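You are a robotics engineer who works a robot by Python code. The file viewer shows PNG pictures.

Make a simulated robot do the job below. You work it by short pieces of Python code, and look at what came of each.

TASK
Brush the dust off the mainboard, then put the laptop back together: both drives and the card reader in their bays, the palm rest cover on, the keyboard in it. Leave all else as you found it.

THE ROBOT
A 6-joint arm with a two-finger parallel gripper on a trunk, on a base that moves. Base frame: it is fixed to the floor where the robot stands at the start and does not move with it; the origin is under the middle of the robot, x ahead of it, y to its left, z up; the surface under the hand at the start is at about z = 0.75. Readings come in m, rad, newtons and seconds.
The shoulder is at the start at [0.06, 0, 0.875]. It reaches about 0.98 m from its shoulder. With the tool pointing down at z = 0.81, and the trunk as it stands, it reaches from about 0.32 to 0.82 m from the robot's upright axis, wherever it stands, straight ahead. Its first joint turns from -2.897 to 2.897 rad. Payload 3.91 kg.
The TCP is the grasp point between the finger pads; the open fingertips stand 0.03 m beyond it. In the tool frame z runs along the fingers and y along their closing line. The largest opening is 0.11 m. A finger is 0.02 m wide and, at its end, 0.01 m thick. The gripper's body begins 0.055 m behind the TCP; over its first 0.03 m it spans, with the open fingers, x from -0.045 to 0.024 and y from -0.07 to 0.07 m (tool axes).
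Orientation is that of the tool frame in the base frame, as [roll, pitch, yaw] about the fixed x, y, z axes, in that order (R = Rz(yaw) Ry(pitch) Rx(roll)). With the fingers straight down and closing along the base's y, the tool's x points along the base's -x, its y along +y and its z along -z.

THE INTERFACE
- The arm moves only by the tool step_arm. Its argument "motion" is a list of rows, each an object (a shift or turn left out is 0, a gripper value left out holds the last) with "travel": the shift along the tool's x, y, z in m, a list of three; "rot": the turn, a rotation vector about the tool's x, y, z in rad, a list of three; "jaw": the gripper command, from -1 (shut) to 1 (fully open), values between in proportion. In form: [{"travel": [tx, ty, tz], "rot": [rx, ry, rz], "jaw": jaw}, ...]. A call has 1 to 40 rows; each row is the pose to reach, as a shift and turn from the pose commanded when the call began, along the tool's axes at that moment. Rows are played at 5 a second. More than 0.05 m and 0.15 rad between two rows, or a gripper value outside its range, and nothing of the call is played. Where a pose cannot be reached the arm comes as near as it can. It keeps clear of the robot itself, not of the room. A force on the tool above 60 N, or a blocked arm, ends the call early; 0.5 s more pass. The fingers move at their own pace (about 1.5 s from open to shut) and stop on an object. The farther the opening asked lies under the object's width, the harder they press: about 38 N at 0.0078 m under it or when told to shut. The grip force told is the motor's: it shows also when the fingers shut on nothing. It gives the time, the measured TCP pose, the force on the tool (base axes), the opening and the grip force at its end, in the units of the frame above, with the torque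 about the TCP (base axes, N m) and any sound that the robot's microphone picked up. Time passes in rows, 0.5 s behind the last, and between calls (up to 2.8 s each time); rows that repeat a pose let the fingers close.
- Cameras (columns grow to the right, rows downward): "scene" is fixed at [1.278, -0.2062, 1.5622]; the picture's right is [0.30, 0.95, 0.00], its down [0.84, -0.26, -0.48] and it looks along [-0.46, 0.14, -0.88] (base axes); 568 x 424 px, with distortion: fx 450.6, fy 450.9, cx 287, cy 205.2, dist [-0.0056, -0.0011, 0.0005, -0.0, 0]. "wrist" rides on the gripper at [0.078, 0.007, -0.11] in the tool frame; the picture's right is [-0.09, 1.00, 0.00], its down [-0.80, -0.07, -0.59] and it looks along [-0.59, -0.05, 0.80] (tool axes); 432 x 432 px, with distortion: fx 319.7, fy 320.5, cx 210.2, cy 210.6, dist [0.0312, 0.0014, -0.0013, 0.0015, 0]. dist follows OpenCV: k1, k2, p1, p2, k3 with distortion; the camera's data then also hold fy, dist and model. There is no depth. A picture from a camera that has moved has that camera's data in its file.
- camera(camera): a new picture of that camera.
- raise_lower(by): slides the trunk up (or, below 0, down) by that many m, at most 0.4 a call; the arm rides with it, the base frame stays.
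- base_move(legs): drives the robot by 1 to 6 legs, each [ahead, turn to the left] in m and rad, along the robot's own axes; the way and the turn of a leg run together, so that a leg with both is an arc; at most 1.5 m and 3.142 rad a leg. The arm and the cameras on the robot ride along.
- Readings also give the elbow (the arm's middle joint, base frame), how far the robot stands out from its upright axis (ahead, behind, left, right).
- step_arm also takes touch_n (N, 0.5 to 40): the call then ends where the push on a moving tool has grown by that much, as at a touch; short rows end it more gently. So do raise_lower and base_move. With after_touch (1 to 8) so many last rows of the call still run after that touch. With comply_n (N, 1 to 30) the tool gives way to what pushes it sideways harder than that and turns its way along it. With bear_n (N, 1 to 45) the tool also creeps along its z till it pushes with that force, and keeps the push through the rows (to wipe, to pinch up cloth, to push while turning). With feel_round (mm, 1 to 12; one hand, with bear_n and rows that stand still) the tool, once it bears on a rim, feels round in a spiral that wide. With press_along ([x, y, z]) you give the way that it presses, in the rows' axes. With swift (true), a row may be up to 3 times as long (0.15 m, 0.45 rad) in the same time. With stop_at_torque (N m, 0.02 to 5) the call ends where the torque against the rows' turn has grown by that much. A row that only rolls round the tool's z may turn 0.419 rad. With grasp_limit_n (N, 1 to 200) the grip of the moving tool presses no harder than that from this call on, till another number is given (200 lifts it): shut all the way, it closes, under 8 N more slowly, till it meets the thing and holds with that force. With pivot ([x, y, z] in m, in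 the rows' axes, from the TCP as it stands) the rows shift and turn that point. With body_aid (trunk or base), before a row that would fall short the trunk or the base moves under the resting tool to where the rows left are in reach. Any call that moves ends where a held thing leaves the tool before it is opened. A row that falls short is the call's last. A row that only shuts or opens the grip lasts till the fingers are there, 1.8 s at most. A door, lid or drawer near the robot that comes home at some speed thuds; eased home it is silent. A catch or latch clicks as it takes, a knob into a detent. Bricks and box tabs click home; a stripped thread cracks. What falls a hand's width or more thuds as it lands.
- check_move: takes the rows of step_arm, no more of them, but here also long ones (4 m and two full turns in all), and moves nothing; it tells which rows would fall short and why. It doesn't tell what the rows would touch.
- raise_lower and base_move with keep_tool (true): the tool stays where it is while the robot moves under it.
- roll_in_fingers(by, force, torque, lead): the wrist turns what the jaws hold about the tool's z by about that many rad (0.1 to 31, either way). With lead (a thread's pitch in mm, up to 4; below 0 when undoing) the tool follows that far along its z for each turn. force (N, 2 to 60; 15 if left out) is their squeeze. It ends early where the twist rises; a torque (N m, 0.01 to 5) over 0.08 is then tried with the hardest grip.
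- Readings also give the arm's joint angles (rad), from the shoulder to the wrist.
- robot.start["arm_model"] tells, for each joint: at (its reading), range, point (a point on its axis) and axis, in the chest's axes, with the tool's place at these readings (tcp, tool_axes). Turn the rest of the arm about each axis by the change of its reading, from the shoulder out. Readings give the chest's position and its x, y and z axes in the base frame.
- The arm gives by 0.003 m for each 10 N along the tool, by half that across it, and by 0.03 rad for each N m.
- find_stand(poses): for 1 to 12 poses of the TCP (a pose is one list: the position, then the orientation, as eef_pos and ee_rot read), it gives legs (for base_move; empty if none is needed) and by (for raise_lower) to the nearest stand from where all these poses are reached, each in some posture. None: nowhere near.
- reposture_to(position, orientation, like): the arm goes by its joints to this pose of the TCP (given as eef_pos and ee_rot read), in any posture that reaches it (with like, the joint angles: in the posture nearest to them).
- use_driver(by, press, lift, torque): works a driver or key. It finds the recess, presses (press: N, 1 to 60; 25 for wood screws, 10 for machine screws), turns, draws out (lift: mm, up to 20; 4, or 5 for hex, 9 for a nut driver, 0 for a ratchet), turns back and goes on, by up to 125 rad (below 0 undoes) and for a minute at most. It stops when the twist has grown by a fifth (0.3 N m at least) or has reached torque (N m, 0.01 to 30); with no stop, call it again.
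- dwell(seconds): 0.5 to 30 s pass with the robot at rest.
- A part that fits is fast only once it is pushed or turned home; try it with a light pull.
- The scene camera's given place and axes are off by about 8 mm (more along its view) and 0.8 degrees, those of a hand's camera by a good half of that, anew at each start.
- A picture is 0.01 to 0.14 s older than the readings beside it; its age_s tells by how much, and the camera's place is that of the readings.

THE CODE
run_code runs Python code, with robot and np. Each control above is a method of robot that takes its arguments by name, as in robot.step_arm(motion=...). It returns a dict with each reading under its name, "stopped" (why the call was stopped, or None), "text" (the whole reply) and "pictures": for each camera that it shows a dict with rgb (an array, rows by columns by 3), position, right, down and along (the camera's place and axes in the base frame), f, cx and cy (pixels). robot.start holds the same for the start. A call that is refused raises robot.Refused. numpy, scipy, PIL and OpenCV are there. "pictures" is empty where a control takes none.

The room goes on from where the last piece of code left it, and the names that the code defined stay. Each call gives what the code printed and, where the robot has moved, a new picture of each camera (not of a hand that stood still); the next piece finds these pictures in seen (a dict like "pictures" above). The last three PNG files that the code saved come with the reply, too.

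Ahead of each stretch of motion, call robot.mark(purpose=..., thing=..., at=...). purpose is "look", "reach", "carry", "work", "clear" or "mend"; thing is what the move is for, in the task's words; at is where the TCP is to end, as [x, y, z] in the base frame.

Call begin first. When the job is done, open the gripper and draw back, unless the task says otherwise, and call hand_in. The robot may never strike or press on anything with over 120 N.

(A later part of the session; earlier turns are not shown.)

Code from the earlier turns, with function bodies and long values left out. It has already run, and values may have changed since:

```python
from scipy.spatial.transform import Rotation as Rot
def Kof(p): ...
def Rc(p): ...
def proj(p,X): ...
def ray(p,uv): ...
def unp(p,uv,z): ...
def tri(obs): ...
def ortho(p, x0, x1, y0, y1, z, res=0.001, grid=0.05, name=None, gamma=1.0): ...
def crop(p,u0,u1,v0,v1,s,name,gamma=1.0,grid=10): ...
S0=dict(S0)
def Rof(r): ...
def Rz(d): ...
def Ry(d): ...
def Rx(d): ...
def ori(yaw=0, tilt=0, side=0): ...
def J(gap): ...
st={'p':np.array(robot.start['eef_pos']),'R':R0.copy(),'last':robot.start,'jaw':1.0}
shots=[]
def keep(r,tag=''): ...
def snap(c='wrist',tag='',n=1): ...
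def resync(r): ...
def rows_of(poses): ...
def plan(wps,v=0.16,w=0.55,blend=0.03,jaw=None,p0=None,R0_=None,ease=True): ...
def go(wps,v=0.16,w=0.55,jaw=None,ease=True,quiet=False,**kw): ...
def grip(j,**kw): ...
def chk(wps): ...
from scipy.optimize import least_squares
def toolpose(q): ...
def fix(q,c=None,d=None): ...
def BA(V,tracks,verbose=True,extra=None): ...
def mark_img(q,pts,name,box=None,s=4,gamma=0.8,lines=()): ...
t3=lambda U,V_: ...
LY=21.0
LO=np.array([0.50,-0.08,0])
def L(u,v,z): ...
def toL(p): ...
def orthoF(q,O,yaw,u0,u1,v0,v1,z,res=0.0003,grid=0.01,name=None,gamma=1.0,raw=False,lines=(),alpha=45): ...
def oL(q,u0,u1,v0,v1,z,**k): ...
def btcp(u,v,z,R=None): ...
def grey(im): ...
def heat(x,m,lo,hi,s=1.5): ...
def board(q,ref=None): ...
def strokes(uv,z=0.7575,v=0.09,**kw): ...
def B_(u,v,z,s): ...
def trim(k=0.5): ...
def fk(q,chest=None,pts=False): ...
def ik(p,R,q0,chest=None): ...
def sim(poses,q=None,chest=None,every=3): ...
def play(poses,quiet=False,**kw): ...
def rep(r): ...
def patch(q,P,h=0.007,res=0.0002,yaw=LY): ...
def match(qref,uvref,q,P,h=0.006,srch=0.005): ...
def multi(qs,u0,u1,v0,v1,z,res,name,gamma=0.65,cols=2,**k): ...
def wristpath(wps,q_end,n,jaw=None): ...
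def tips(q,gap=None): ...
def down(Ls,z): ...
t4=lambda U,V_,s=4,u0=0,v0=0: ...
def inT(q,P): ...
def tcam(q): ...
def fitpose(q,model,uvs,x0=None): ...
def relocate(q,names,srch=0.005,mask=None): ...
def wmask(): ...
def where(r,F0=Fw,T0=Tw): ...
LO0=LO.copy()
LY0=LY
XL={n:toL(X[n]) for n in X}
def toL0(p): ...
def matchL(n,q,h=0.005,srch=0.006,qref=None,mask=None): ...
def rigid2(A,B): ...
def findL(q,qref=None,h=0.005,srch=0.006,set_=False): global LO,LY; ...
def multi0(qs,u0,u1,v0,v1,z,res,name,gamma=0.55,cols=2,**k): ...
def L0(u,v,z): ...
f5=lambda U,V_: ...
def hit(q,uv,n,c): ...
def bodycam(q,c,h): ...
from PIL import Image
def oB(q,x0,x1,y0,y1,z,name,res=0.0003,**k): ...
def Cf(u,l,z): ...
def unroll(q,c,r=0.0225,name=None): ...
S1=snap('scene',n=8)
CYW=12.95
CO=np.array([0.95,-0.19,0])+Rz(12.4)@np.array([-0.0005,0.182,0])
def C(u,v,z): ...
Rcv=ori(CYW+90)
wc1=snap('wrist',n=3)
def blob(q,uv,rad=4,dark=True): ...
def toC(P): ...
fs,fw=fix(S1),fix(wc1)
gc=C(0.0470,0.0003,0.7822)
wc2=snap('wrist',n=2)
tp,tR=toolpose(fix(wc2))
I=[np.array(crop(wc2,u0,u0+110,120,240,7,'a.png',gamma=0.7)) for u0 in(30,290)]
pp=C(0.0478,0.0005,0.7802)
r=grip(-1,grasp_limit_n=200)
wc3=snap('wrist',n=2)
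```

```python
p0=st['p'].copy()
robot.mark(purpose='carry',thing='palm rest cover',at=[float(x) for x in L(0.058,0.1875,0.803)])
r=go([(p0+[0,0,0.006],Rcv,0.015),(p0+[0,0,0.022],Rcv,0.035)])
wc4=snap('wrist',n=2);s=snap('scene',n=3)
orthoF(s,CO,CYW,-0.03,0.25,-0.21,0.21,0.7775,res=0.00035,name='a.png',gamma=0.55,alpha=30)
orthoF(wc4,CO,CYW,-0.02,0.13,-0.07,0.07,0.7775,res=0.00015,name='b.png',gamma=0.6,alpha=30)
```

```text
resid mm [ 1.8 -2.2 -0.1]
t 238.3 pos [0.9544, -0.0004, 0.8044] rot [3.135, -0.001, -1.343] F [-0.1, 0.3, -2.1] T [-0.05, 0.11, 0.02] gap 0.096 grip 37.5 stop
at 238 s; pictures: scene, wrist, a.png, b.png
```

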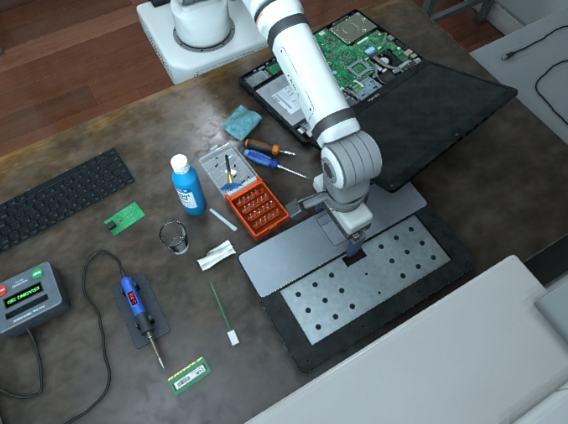

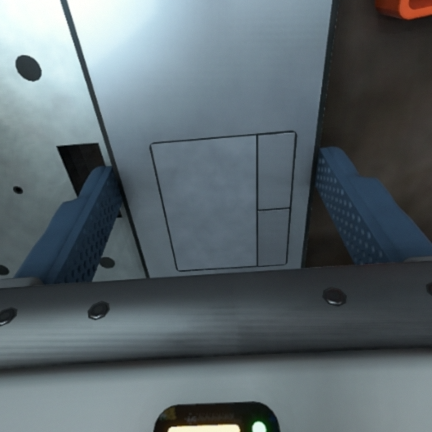

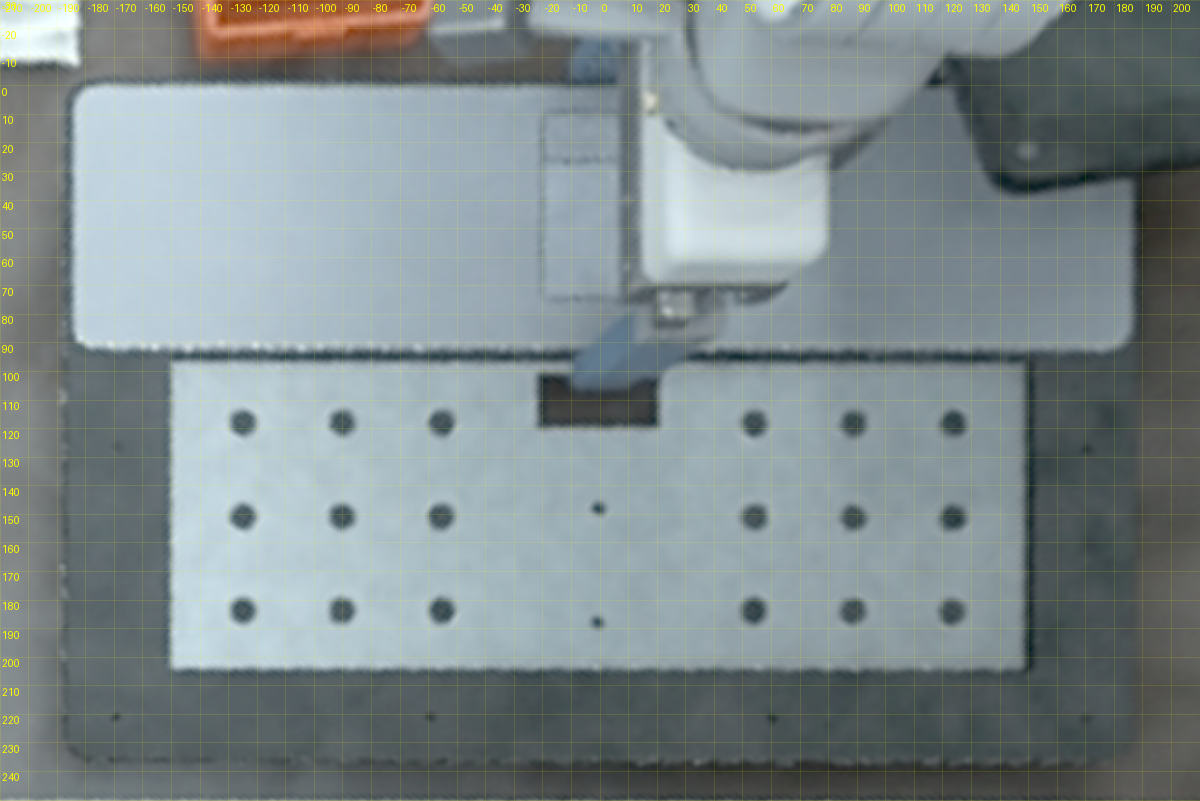

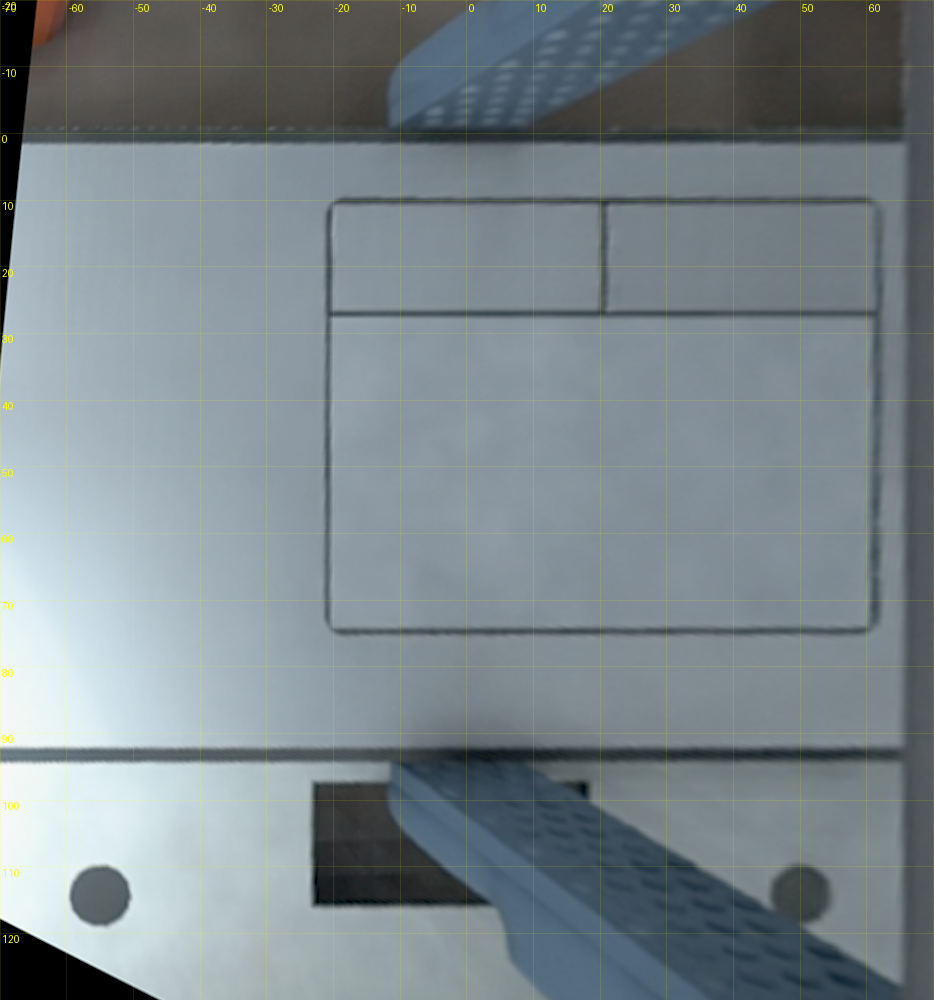

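```python
Rlp=ori(LY+90-0.1)
wps=[(C(0.046,-0.115,0.813),Rcv,0.08),(C(0.040,-0.115,0.905),Rcv,0.09),(np.array([0.90,0.0,0.935]),ori(106),0.13),(L(0.075,0.1875,0.915),Rlp,0.17),(L(0.056,0.1875,0.835),Rlp,0.09)]
P=plan(wps,w=0.4)
us,vs=np.meshgrid(np.linspace(-0.048,0.192,25),np.linspace(-0.189,0.189,39))
def cover_pts(p,R): # tool y = -u ; tool x = -v
    return p+(R@np.stack([-vs.ravel(),-us.ravel(),np.full(us.size,0.033)])).T
a_,b_=np.meshgrid(np.linspace(0,1,40),np.linspace(0,1,60))
h0,h1=L(0.256,0.0,0.778),L(0.256,0.378,0.778);t0,t1=np.array([0.946,0.105,0.849]),np.array([0.807,0.448,0.849])
scr=((1-a_.ravel())[:,None]*((1-b_.ravel())[:,None]*h0+b_.ravel()[:,None]*h1)+a_.ravel()[:,None]*((1-b_.ravel())[:,None]*t0+b_.ravel()[:,None]*t1))
def cyl(c,r,z1): return np.array([[c[0]+r*np.cos(a),c[1]+r*np.sin(a),z] for a in np.linspace(0,6.28,20) for z in np.linspace(0.75,z1,20)])
from scipy.spatial import cKDTree
obs={'screen':scr,'bottle':cyl((0.81,-0.243),0.024,0.912),'glass':cyl((0.885,-0.30),0.03,0.82),'iron':np.array([[x,-0.385+0.03*(x-0.9)/0.17,0.79] for x in np.linspace(0.88,1.09,20)])}
for n,o in obs.items():
    T=cKDTree(o);d=[T.query(cover_pts(p,R))[0].min() for p,R,_ in P];print(n,round(min(d),3),int(np.argmin(d)))
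print(len(P));sim(P,every=0);print(np.round(toL(t0),3),np.round(toL(t1),3))
chk(wps)
```

```text
screen 0.019 10
bottle 0.053 20
glass 0.055 10
iron 0.062 8
37
max step 0.13 max err 0.0 min |q6| 0.78
[0.476 0.006 0.849] [0.479 0.376 0.849]
every row is in reach
at 238 s; pictures: scene, wrist
```

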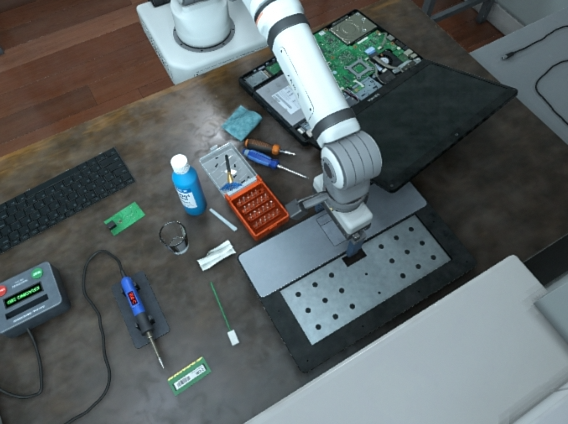

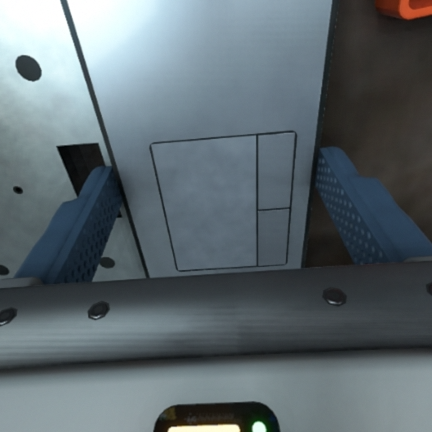

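```python
I=[np.array(oL(shots[i],0.0,0.13,0.24,0.39,0.768,res=0.0002,gamma=0.55,alpha=25)) for i in(60,74)]
Image.fromarray(np.hstack(I)).save('a.png')
I=[np.array(oL(shots[i],0.0,0.21,-0.01,0.16,0.768,res=0.00022,gamma=0.55,alpha=25)) for i in(70,49)]
Image.fromarray(np.hstack(I)).save('b.png')
I=[np.array(Image.fromarray((255*(shots[i]['rgb'][:290]/255.)**0.6).astype(np.uint8)).resize((864,580),Image.BICUBIC)) for i in(52,54,55,57)]
Image.fromarray(np.vstack([np.hstack(I[:2]),np.hstack(I[2:])])).save('c.png')
```

```text
at 238 s; pictures: a.png, b.png, c.png
```

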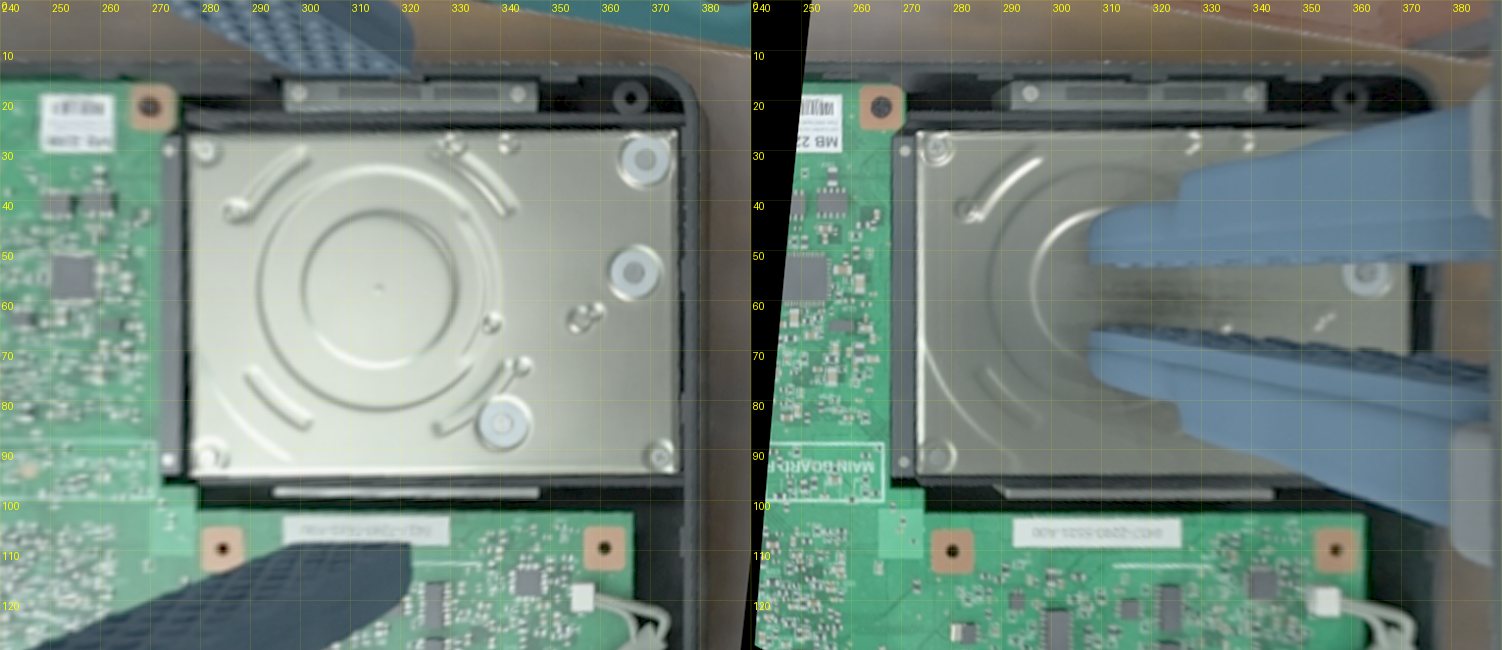

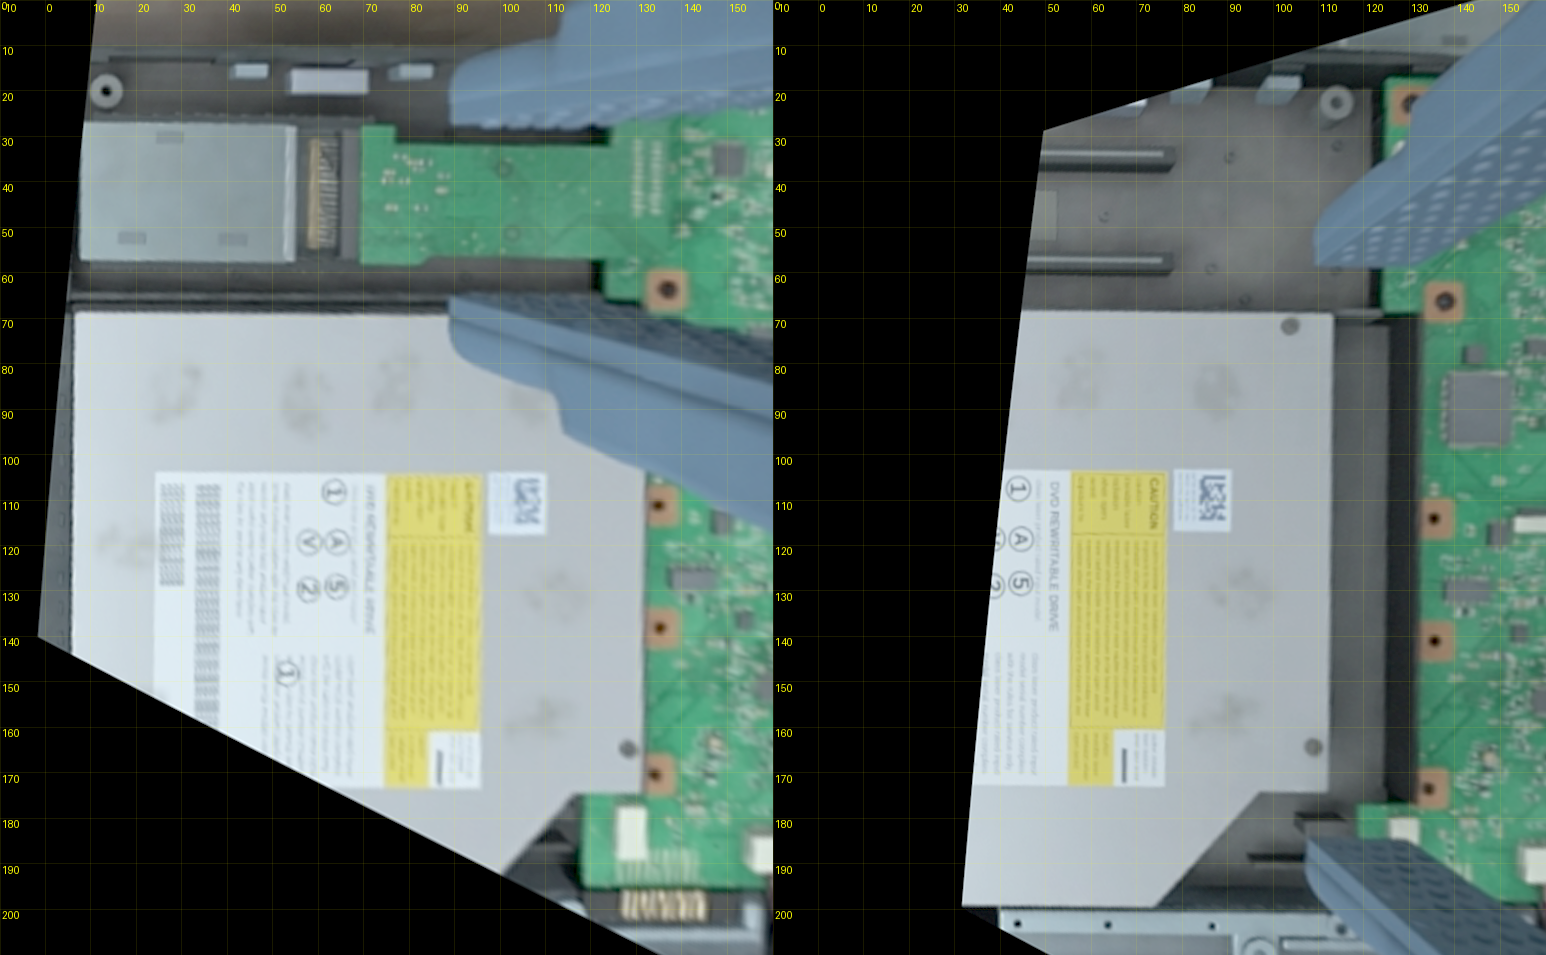

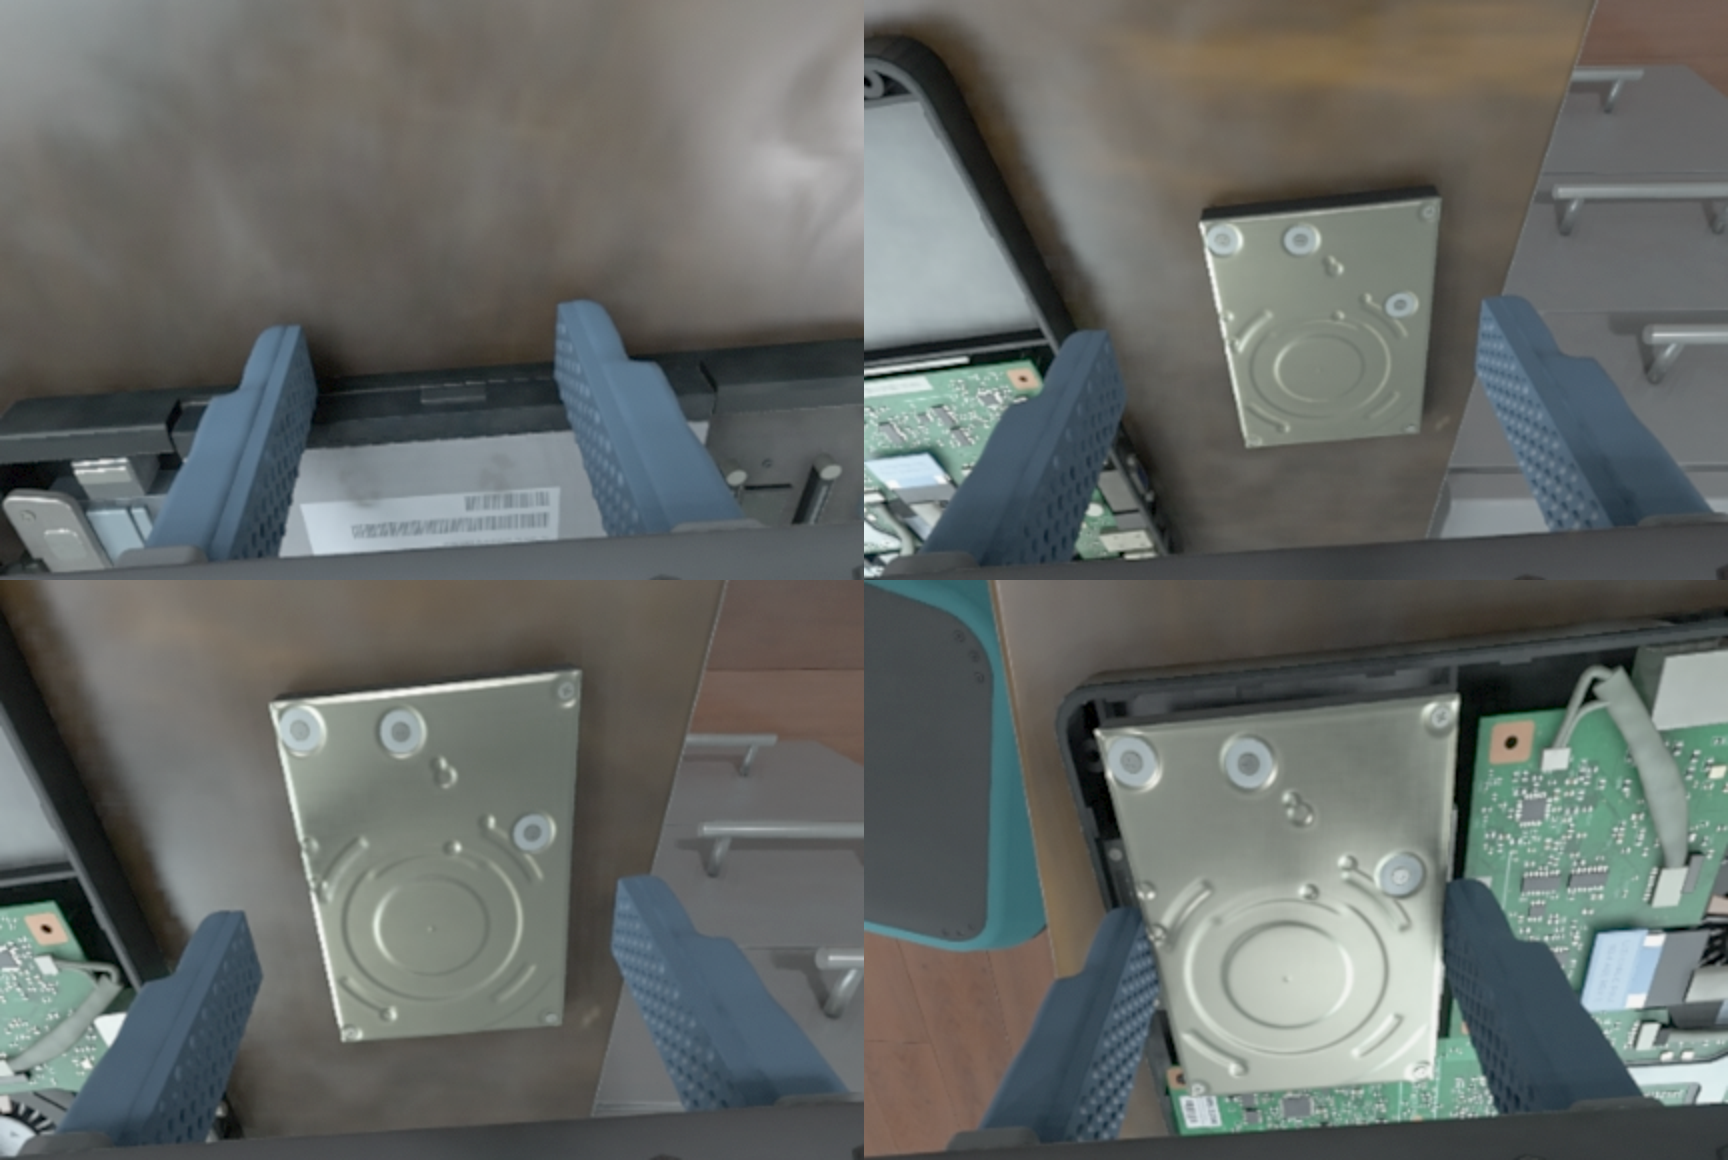

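```python
def cr(q,u0,u1,v0,v1,s,g=0.5):
    return np.array(Image.fromarray((255*(q['rgb'][v0:v1,u0:u1]/255.)**g).astype(np.uint8)).resize(((u1-u0)*s,(v1-v0)*s),Image.BICUBIC))
A=np.hstack([cr(S0,378,448,0,50,12),cr(shots[54],160,300,80,180,6)])
B=np.hstack([cr(shots[56],90,370,40,140,3),cr(shots[57],90,370,30,130,3)])
Cc=np.hstack([cr(shots[18],292,432,170,270,6),cr(shots[18],80,220,110,210,6)])
Image.fromarray(np.vstack([A,B,Cc])).save('a.png')
```

```text
at 238 s; pictures: a.png
```

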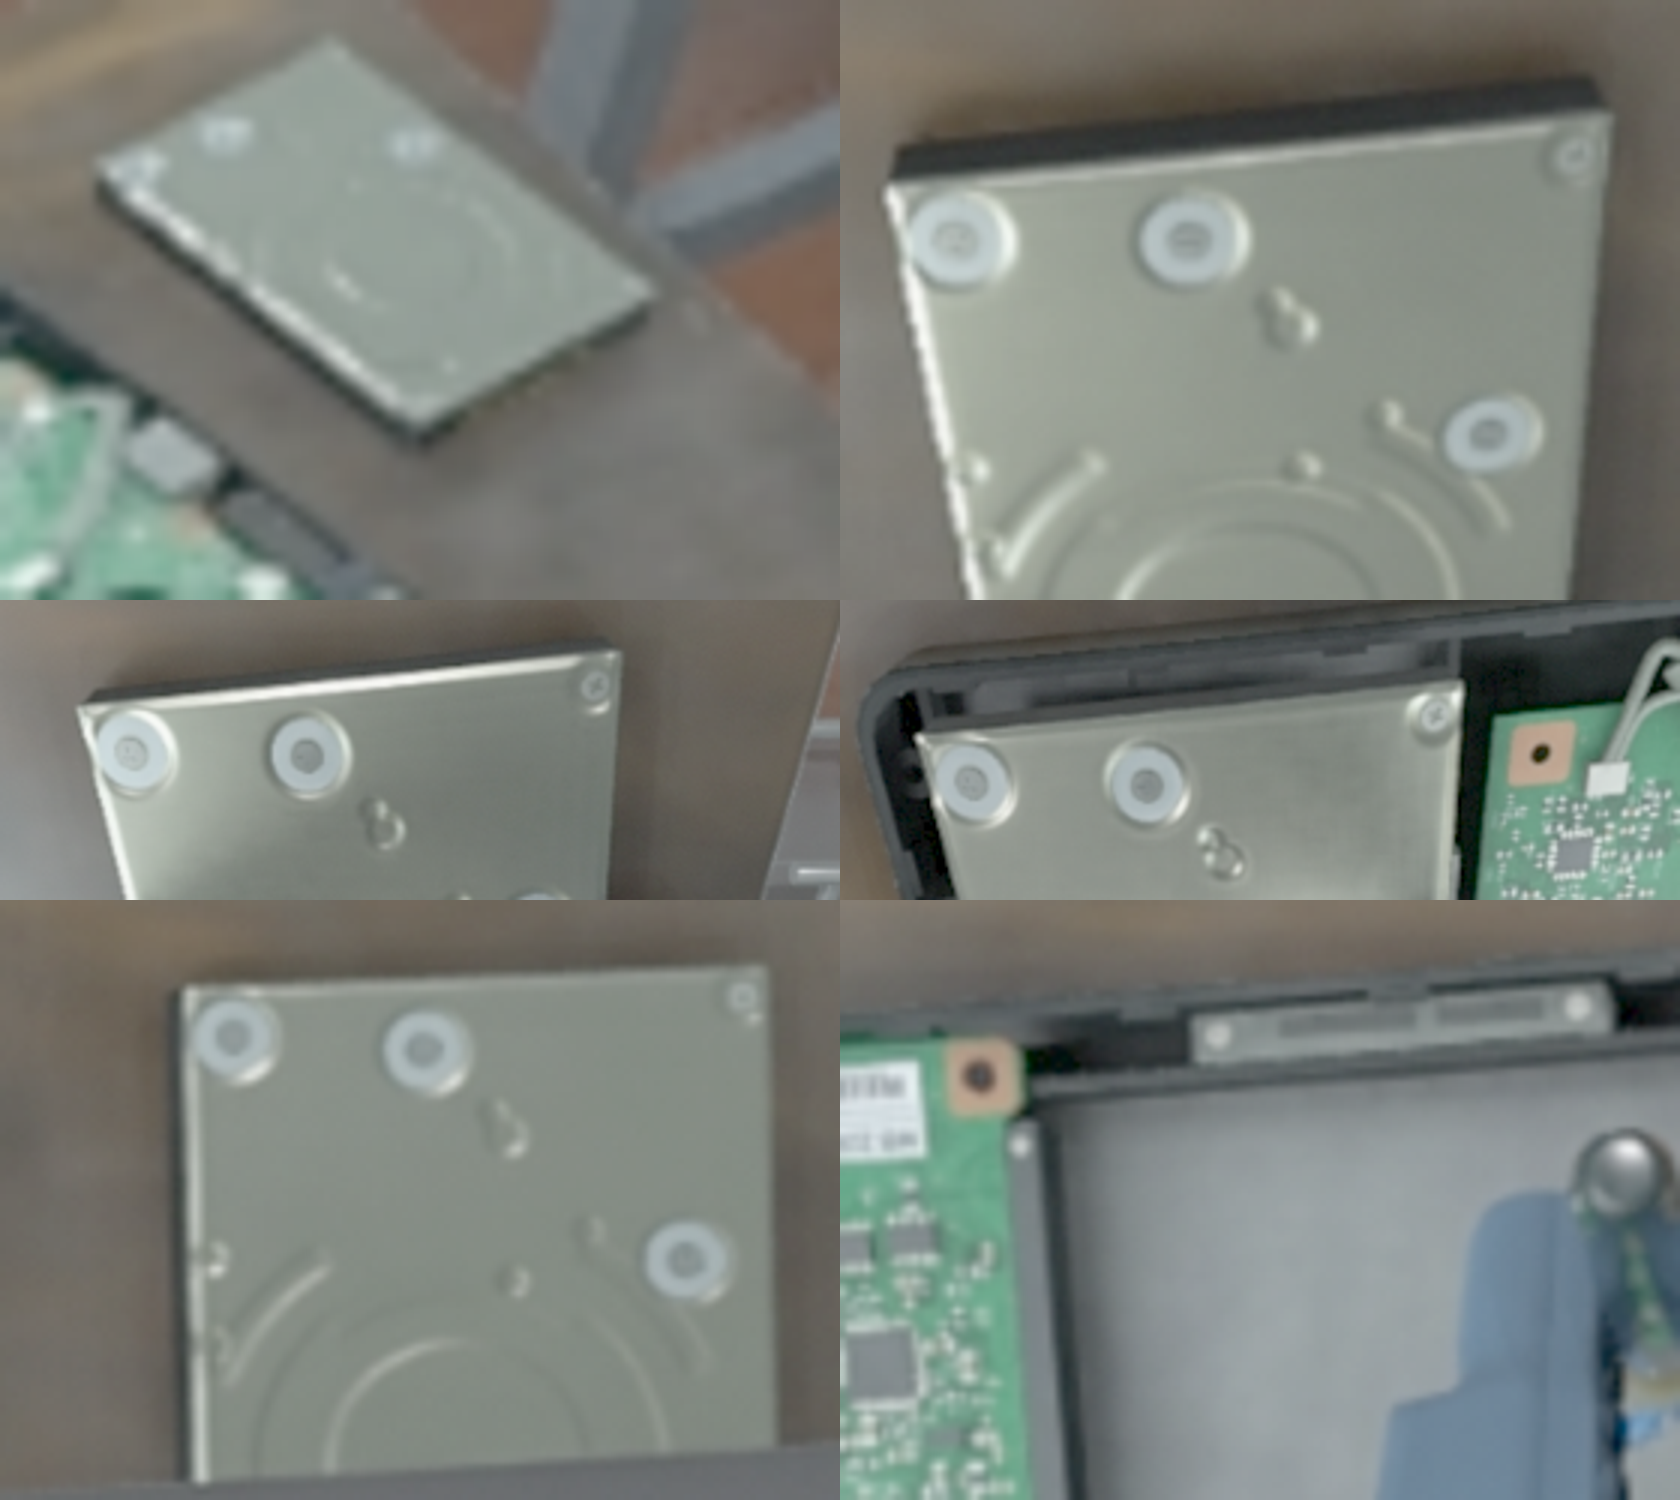

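```python
wps=[(C(0.046,-0.123,0.813),Rcv,0.08),(C(0.040,-0.121,0.905),Rcv,0.09),(np.array([0.90,0.0,0.935]),ori(106),0.13),(L(0.075,0.1875,0.915),Rlp,0.17),(L(0.056,0.1875,0.828),Rlp,0.09)]
P=plan(wps,w=0.4)
r=play(P)
wl1=snap('wrist',n=3);sl1=snap('scene',n=6)
oL(sl1,-0.04,0.29,-0.04,0.42,0.80,res=0.00033,name='a.png',gamma=0.55,alpha=30)
oL(wl1,-0.03,0.15,0.11,0.28,0.768,res=0.00018,name='b.png',gamma=0.55,alpha=30)
```

```text
resid mm [ 0.7 -1.   0.8]
t 246.3 pos [0.4875, 0.1127, 0.8272] rot [3.139, -0.001, -1.186] F [0.2, -0.9, -2.4] T [-0.02, 0.11, -0.01] gap 0.096 grip 37.5 stop
at 246 s; pictures: scene, wrist, a.png, b.png
```

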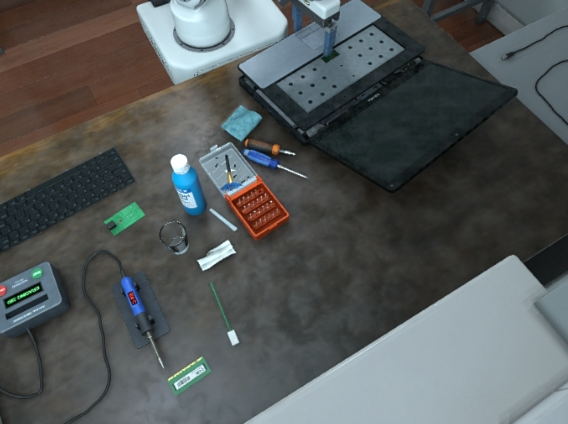

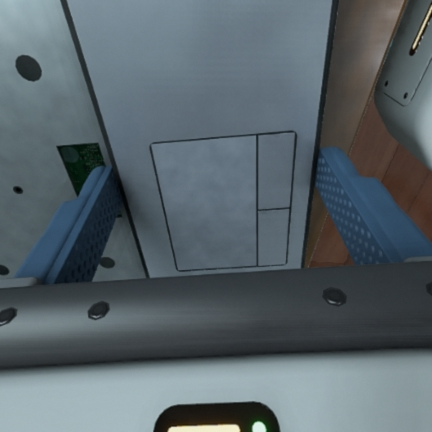

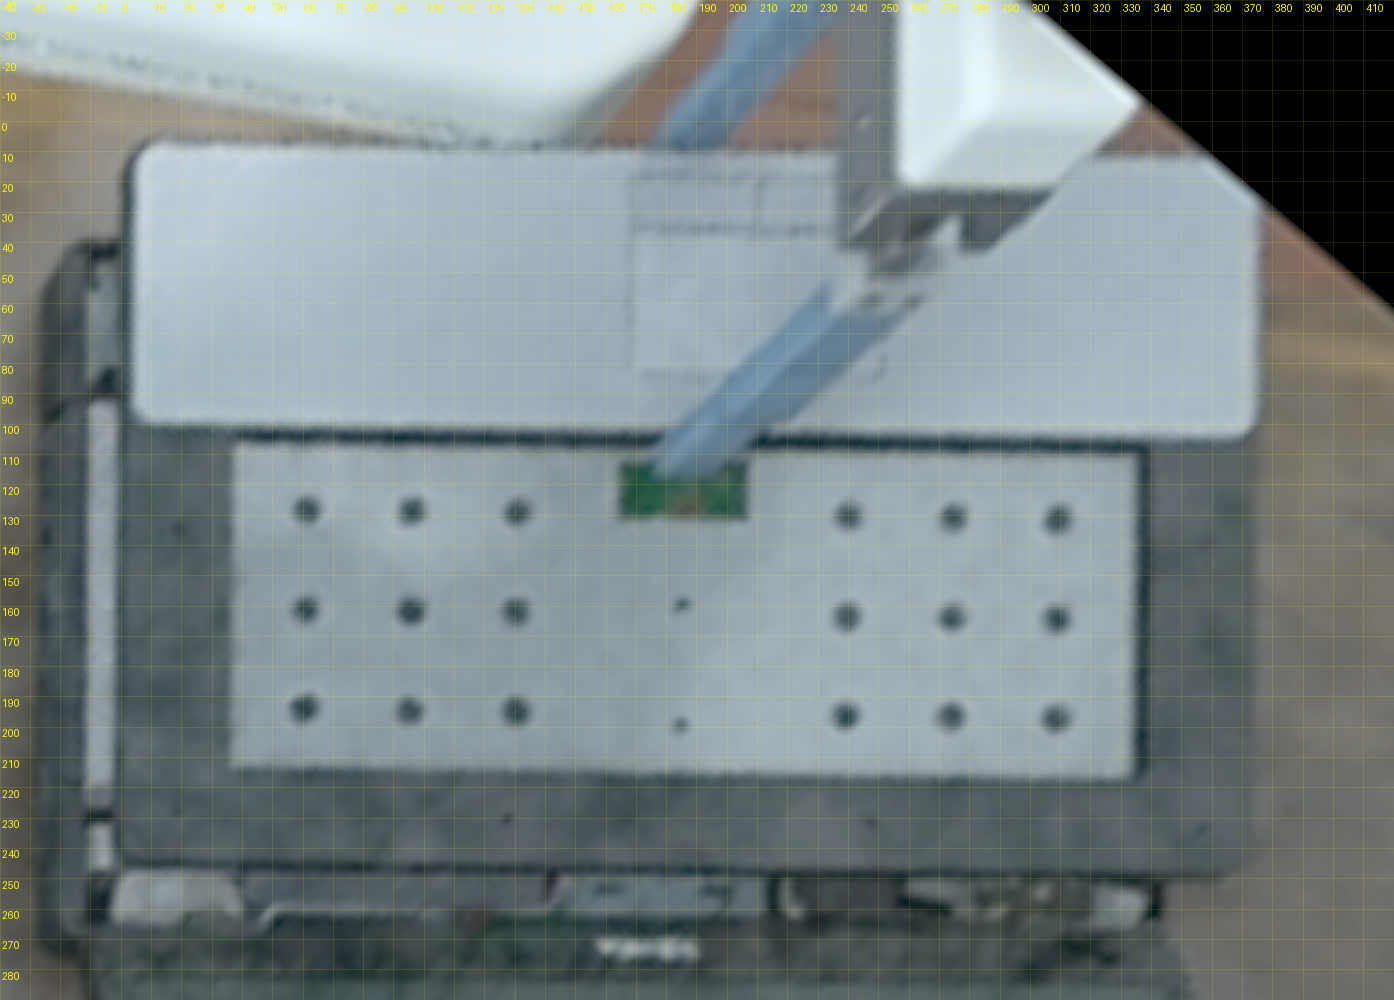

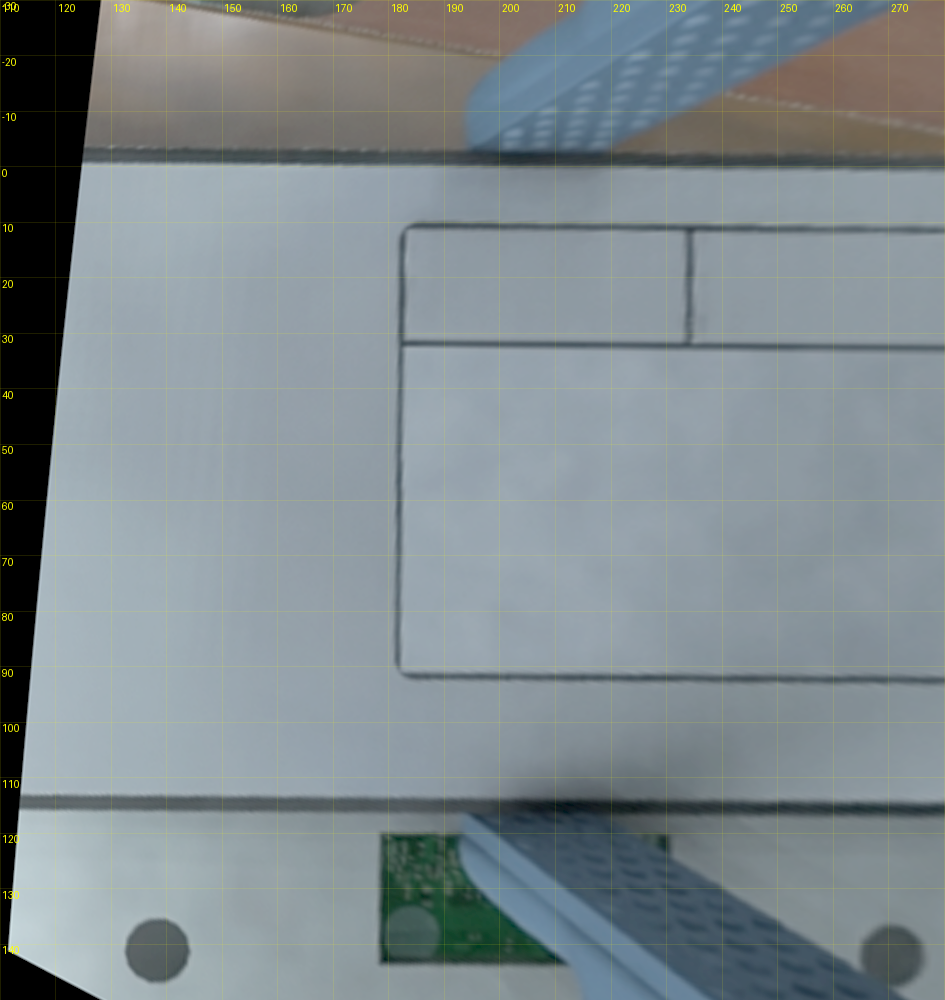

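```python
# model of the cover: dots, in a frame with origin at the front edge's middle, z=0 at the top face
dots0=[(u,v) for u in(0.1182,0.1512,0.1842) for v in(-0.1245,-0.0897,-0.055,0.0554,0.0902,0.125)]+[(0.148,0.0003),(0.188,0.0003)]
CM=[]
for u,v in dots0:
    c=toC(unp(fs,blob(S1,proj(fs,C(u,v,0.751)),4),0.751));CM.append([c[0]+0.0008,c[1]-0.0003,-0.0045])
CM=np.array(CM);print(np.round(CM*1000,1)[:,:2].tolist())
def fitcover(q,x0,rad=3,idx=None,fixtilt=False):
    fq=fix(q)
    def pts(x): return (Rot.from_euler('xyz',x[3:],degrees=True).as_matrix()@CM.T).T+x[:3]
    W=lambda P:np.array([L(*p) for p in P])
    x=np.array(x0,float);idx=range(len(CM)) if idx is None else idx;idx=list(idx)
    for it in range(2):
        uv=np.array([blob(q,proj(fq,p),rad) for p in W(pts(x))[idx]])
        x1=x.copy()
        o=least_squares(lambda x:np.r_[(proj(fq,W(pts(x))[idx])-uv).ravel(),(x[2]-x0[2])*(3000 if fixtilt else 100),(x[3:5]-np.array(x0[3:5]))*(10 if fixtilt else 0.3)],x,x_scale=[1e-3]*3+[.1]*3);x=o.x
    print('front mid in L (mm)',np.round(x[:3]*1000,1),'rx ry rz',np.round(x[3:],2),'rms px',round(np.sqrt(np.mean(o.fun[:-3]**2)),3));return x
x1=fitcover(sl1,[0.0085,0.187,0.8005,0,0,-0.7]);x1b=fitcover(sl1,[0.0085,0.187,0.8005,0,0,-0.7],fixtilt=True)
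print('tcp in L',np.round(toL(r['eef_pos'])*1000,1))
def ownL(q,orig):
    global LO,LY
    sv=(LO.copy(),LY)
    if orig: LO,LY=LO0.copy(),LY0
    o=findL(q,h=0.005,srch=0.006);LO,LY=sv
    return o
F={}
for i,og in((7,1),(8,1),(16,1),(18,1),(23,1),(25,1),(20,1),(60,0),(70,0),(74,0)):
    print(i,np.round(toL0(shots[i]['position']) if og else toL(shots[i]['position']),3),end=' ');F[i]=ownL(shots[i],og)
```

```text
[[119.0, -125.5], [119.0, -90.4], [119.0, -55.3], [119.1, 55.1], [119.1, 90.0], [118.9, 125.2], [152.0, -125.4], [152.3, -90.4], [152.1, -55.4], [152.0, 55.1], [152.1, 90.1], [152.2, 125.1], [185.3, -125.4], [185.2, -90.4], [185.1, -55.3], [185.2, 55.1], [185.1, 90.1], [185.2, 125.1], [148.8, -0.1], [189.3, -0.1]]
front mid in L (mm) [  6.9 190.8 799.4] rx ry rz [-0.22  0.15 -0.58] rms px 0.061
front mid in L (mm) [  7.8 189.9 800.5] rx ry rz [-0.01  0.   -0.65] rms px 0.129
tcp in L [ 55.7 188.7 827.2]
7 [0.027 0.078 1.053] ['h1', 'h2', 'h3', 'h4', 'h5', 'h6', 'osq', 'ch1', 'ch2', 'ch3', 'circ', 'cpu1', 'cpu2', 'post1', 'post2', 'p1', 'p2', 'wc', 'wc2'] O [ 0.5  -0.08  0.  ] yaw 20.99 max err mm 0.2 mean shift in L [-0. -0.  0.]
8 [0.074 0.222 1.052] ['h1', 'h2', 'h3', 'h4', 'h5', 'h7', 'h8', 'h9', 'h10', 'osq', 'ch1', 'ch2', 'cpu3', 'post2', 'blue', 'wc', 'wc2', 'wc3', 'fanw'] O [ 0.5  -0.08  0.  ] yaw 21.01 max err mm 0.2 mean shift in L [-0. -0.  0.]
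16 [0.049 0.18  0.974] ['h1', 'h7', 'osq', 'ch2', 'post2'] O [ 0.5001 -0.0799  0.    ] yaw 21.04 max err mm 0.2 mean shift in L [-0.1  0.1  0. ]
18 [0.075 0.358 1.004] ['h6', 'h7', 'h8', 'osq'] O [ 0.4996 -0.08    0.    ] yaw 20.93 max err mm 0.2 mean shift in L [-0.1  0.   0. ]
23 [0.17  0.267 0.975] ['h8', 'h9', 'blue', 'wc3'] O [ 0.5  -0.08  0.  ] yaw 21.01 max err mm 0.2 mean shift in L [-0.  0.  0.]
25 [0.123 0.059 1.015] ['h3', 'h4', 'h5', 'h6', 'circ', 'cpu1', 'cpu2', 'cpu3', 'wc', 'wc2'] O [ 0.5001 -0.08    0.    ] yaw 21.02 max err mm 0.2 mean shift in L [ 0. -0.  0.]
20 [0.179 0.016 0.976] ['h2', 'h3', 'h4', 'circ', 'wc'] O [ 0.4997 -0.08    0.    ] yaw 20.93 max err mm 0.2 mean shift in L [-0.1 -0.   0. ]
60 [0.069 0.404 0.933] ['h7', 'h8', 'h9', 'h10', 'wc3'] O [ 0.5082 -0.0824  0.    ] yaw 22.6 max err mm 0.8 mean shift in L [-0.3  0.6  0. ]
70 [ 0.037 -0.002  0.956] ['h2', 'ch1', 'post1', 'wc2'] O [ 0.5077 -0.0836  0.    ] yaw 22.5 max err mm 0.6 mean shift in L [-0.8 -0.4  0. ]
74 [0.052 0.238 0.907] ['h7', 'h8', 'h9', 'h10', 'blue', 'wc3'] O [ 0.5097 -0.0826  0.    ] yaw 22.67 max err mm 0.4 mean shift in L [0.6 0.  0. ]
at 246 s; pictures: none, as the robot has not moved
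```

```python
def og(i,u0,u1,v0,v1,z=0.769,res=0.00008,g=0.5):
    O,y=F[i];return np.array(orthoF(shots[i],O,y,u0,u1,v0,v1,z,res=res,gamma=g,alpha=30,grid=0.005))
R1=np.hstack([og(7,0.005,0.035,-0.012,0.018),og(7,0.055,0.085,-0.012,0.018),og(25,0.19,0.22,-0.012,0.018),og(25,0.23,0.26,-0.012,0.018),og(20,0.23,0.26,-0.012,0.018)])
R2=np.hstack([og(8,0.005,0.035,0.355,0.385),og(18,0.005,0.035,0.355,0.385),og(60,0.005,0.035,0.355,0.385),og(8,0.17,0.20,0.355,0.385),og(23,0.23,0.26,0.355,0.385)])
R3=np.hstack([og(70,0.0,0.03,0.03,0.06),og(16,0.0,0.03,0.17,0.20),og(8,0.0,0.03,0.17,0.20),og(74,0.0,0.03,0.265,0.295),og(60,0.07,0.10,0.355,0.385)])
m=min(R1.shape[1],R2.shape[1],R3.shape[1])
Image.fromarray(np.vstack([R1[:,:m],R2[:,:m],R3[:,:m]])).save('a.png')
```

```text
Traceback (most recent call last):
  File "code110", line 3, in <module>
    R1=np.hstack([og(7,0.005,0.035,-0.012,0.018),og(7,0.055,0.085,-0.012,0.018),og(25,0.19,0.22,-0.012,0.018),og(25,0.23,0.26,-0.012,0.018),og(20,0.23,0.26,-0.012,0.018)])
ValueError: all the input array dimensions except for the concatenation axis must match exactly, but along dimension 0, the array at index 0 has size 375 and the array at index 1 has size 376
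at 246 s; pictures: none, as the robot has not moved
```

```python
def og(i,u0,u1,v0,v1,z=0.769,res=0.00008,g=0.5):
    O,y=F[i];return np.array(orthoF(shots[i],O,y,u0,u1,v0,v1,z,res=res,gamma=g,alpha=30,grid=0.005))[:374,:374]
R1=np.hstack([og(7,0.005,0.035,-0.012,0.018),og(7,0.055,0.085,-0.012,0.018),og(25,0.19,0.22,-0.012,0.018),og(25,0.23,0.26,-0.012,0.018),og(20,0.23,0.26,-0.012,0.018)])
R2=np.hstack([og(8,0.005,0.035,0.355,0.385),og(18,0.005,0.035,0.355,0.385),og(60,0.005,0.035,0.355,0.385),og(8,0.17,0.20,0.355,0.385),og(23,0.23,0.26,0.355,0.385)])
R3=np.hstack([og(70,0.0,0.03,0.03,0.06),og(16,0.0,0.03,0.17,0.20),og(8,0.0,0.03,0.17,0.20),og(74,0.0,0.03,0.265,0.295),og(60,0.07,0.10,0.355,0.385)])
Image.fromarray(np.vstack([R1,R2,R3])).save('a.png')
```

```text
at 246 s; pictures: a.png
```

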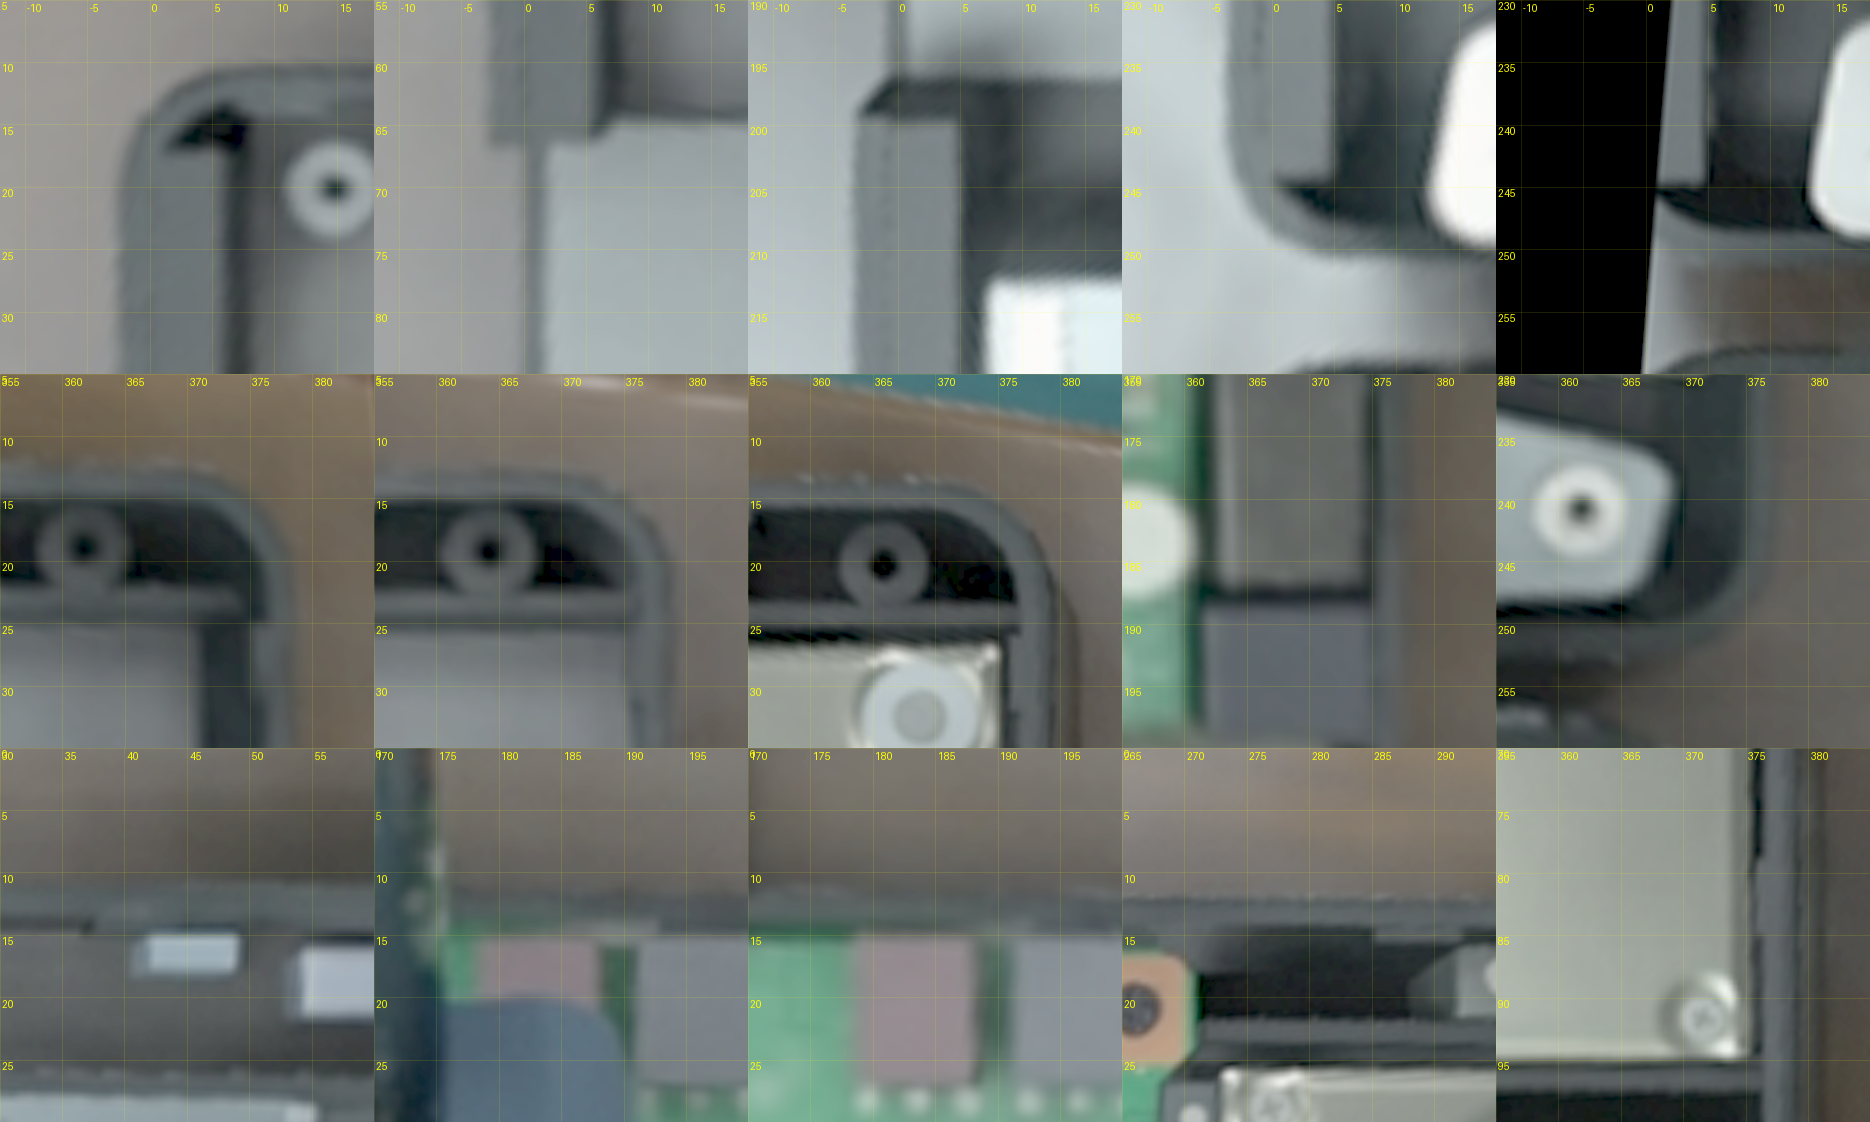

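```python
print({n:np.round(XL[n]*1000,1) for n in('circ','wc','wc2','post1','post2')})
fq=fix(wl1);print('cam in L',np.round(toL(fq['position']),4))
oL(wl1,0.115,0.15,0.17,0.215,XL['circ'][2],res=0.00005,name='a.png',gamma=0.5,alpha=30,grid=0.005)
O,y=F[7]
I1=orthoF(shots[13],LO0,LY0,0.115,0.15,0.17,0.215,XL['circ'][2],res=0.00005,gamma=0.6,alpha=30,grid=0.005)
I2=oL(wl1,0.115,0.15,0.17,0.215,XL['circ'][2],res=0.00005,gamma=0.5,alpha=30,grid=0.005)
I3=orthoF(shots[10],LO0,LY0,0.115,0.15,0.17,0.215,XL['circ'][2],res=0.00005,gamma=0.6,alpha=30,grid=0.005)
Image.fromarray(np.hstack([np.array(I2),np.array(I3)])).save('a.png')
oL(wl1,0.0,0.135,0.12,0.26,0.8003,res=0.00013,name='b.png',gamma=0.55,alpha=30)
```

```text
{'circ': array([140.7, 184.8, 764.9]), 'wc': array([114.1, 158.8, 765.9]), 'wc2': array([185. , 130.2, 767.2]), 'post1': array([ 19.8,  13.6, 763.6]), 'post2': array([ 19.3, 115.5, 763.7])}
cam in L [0.0509 0.1091 0.9344]
at 246 s; pictures: a.png, b.png
```

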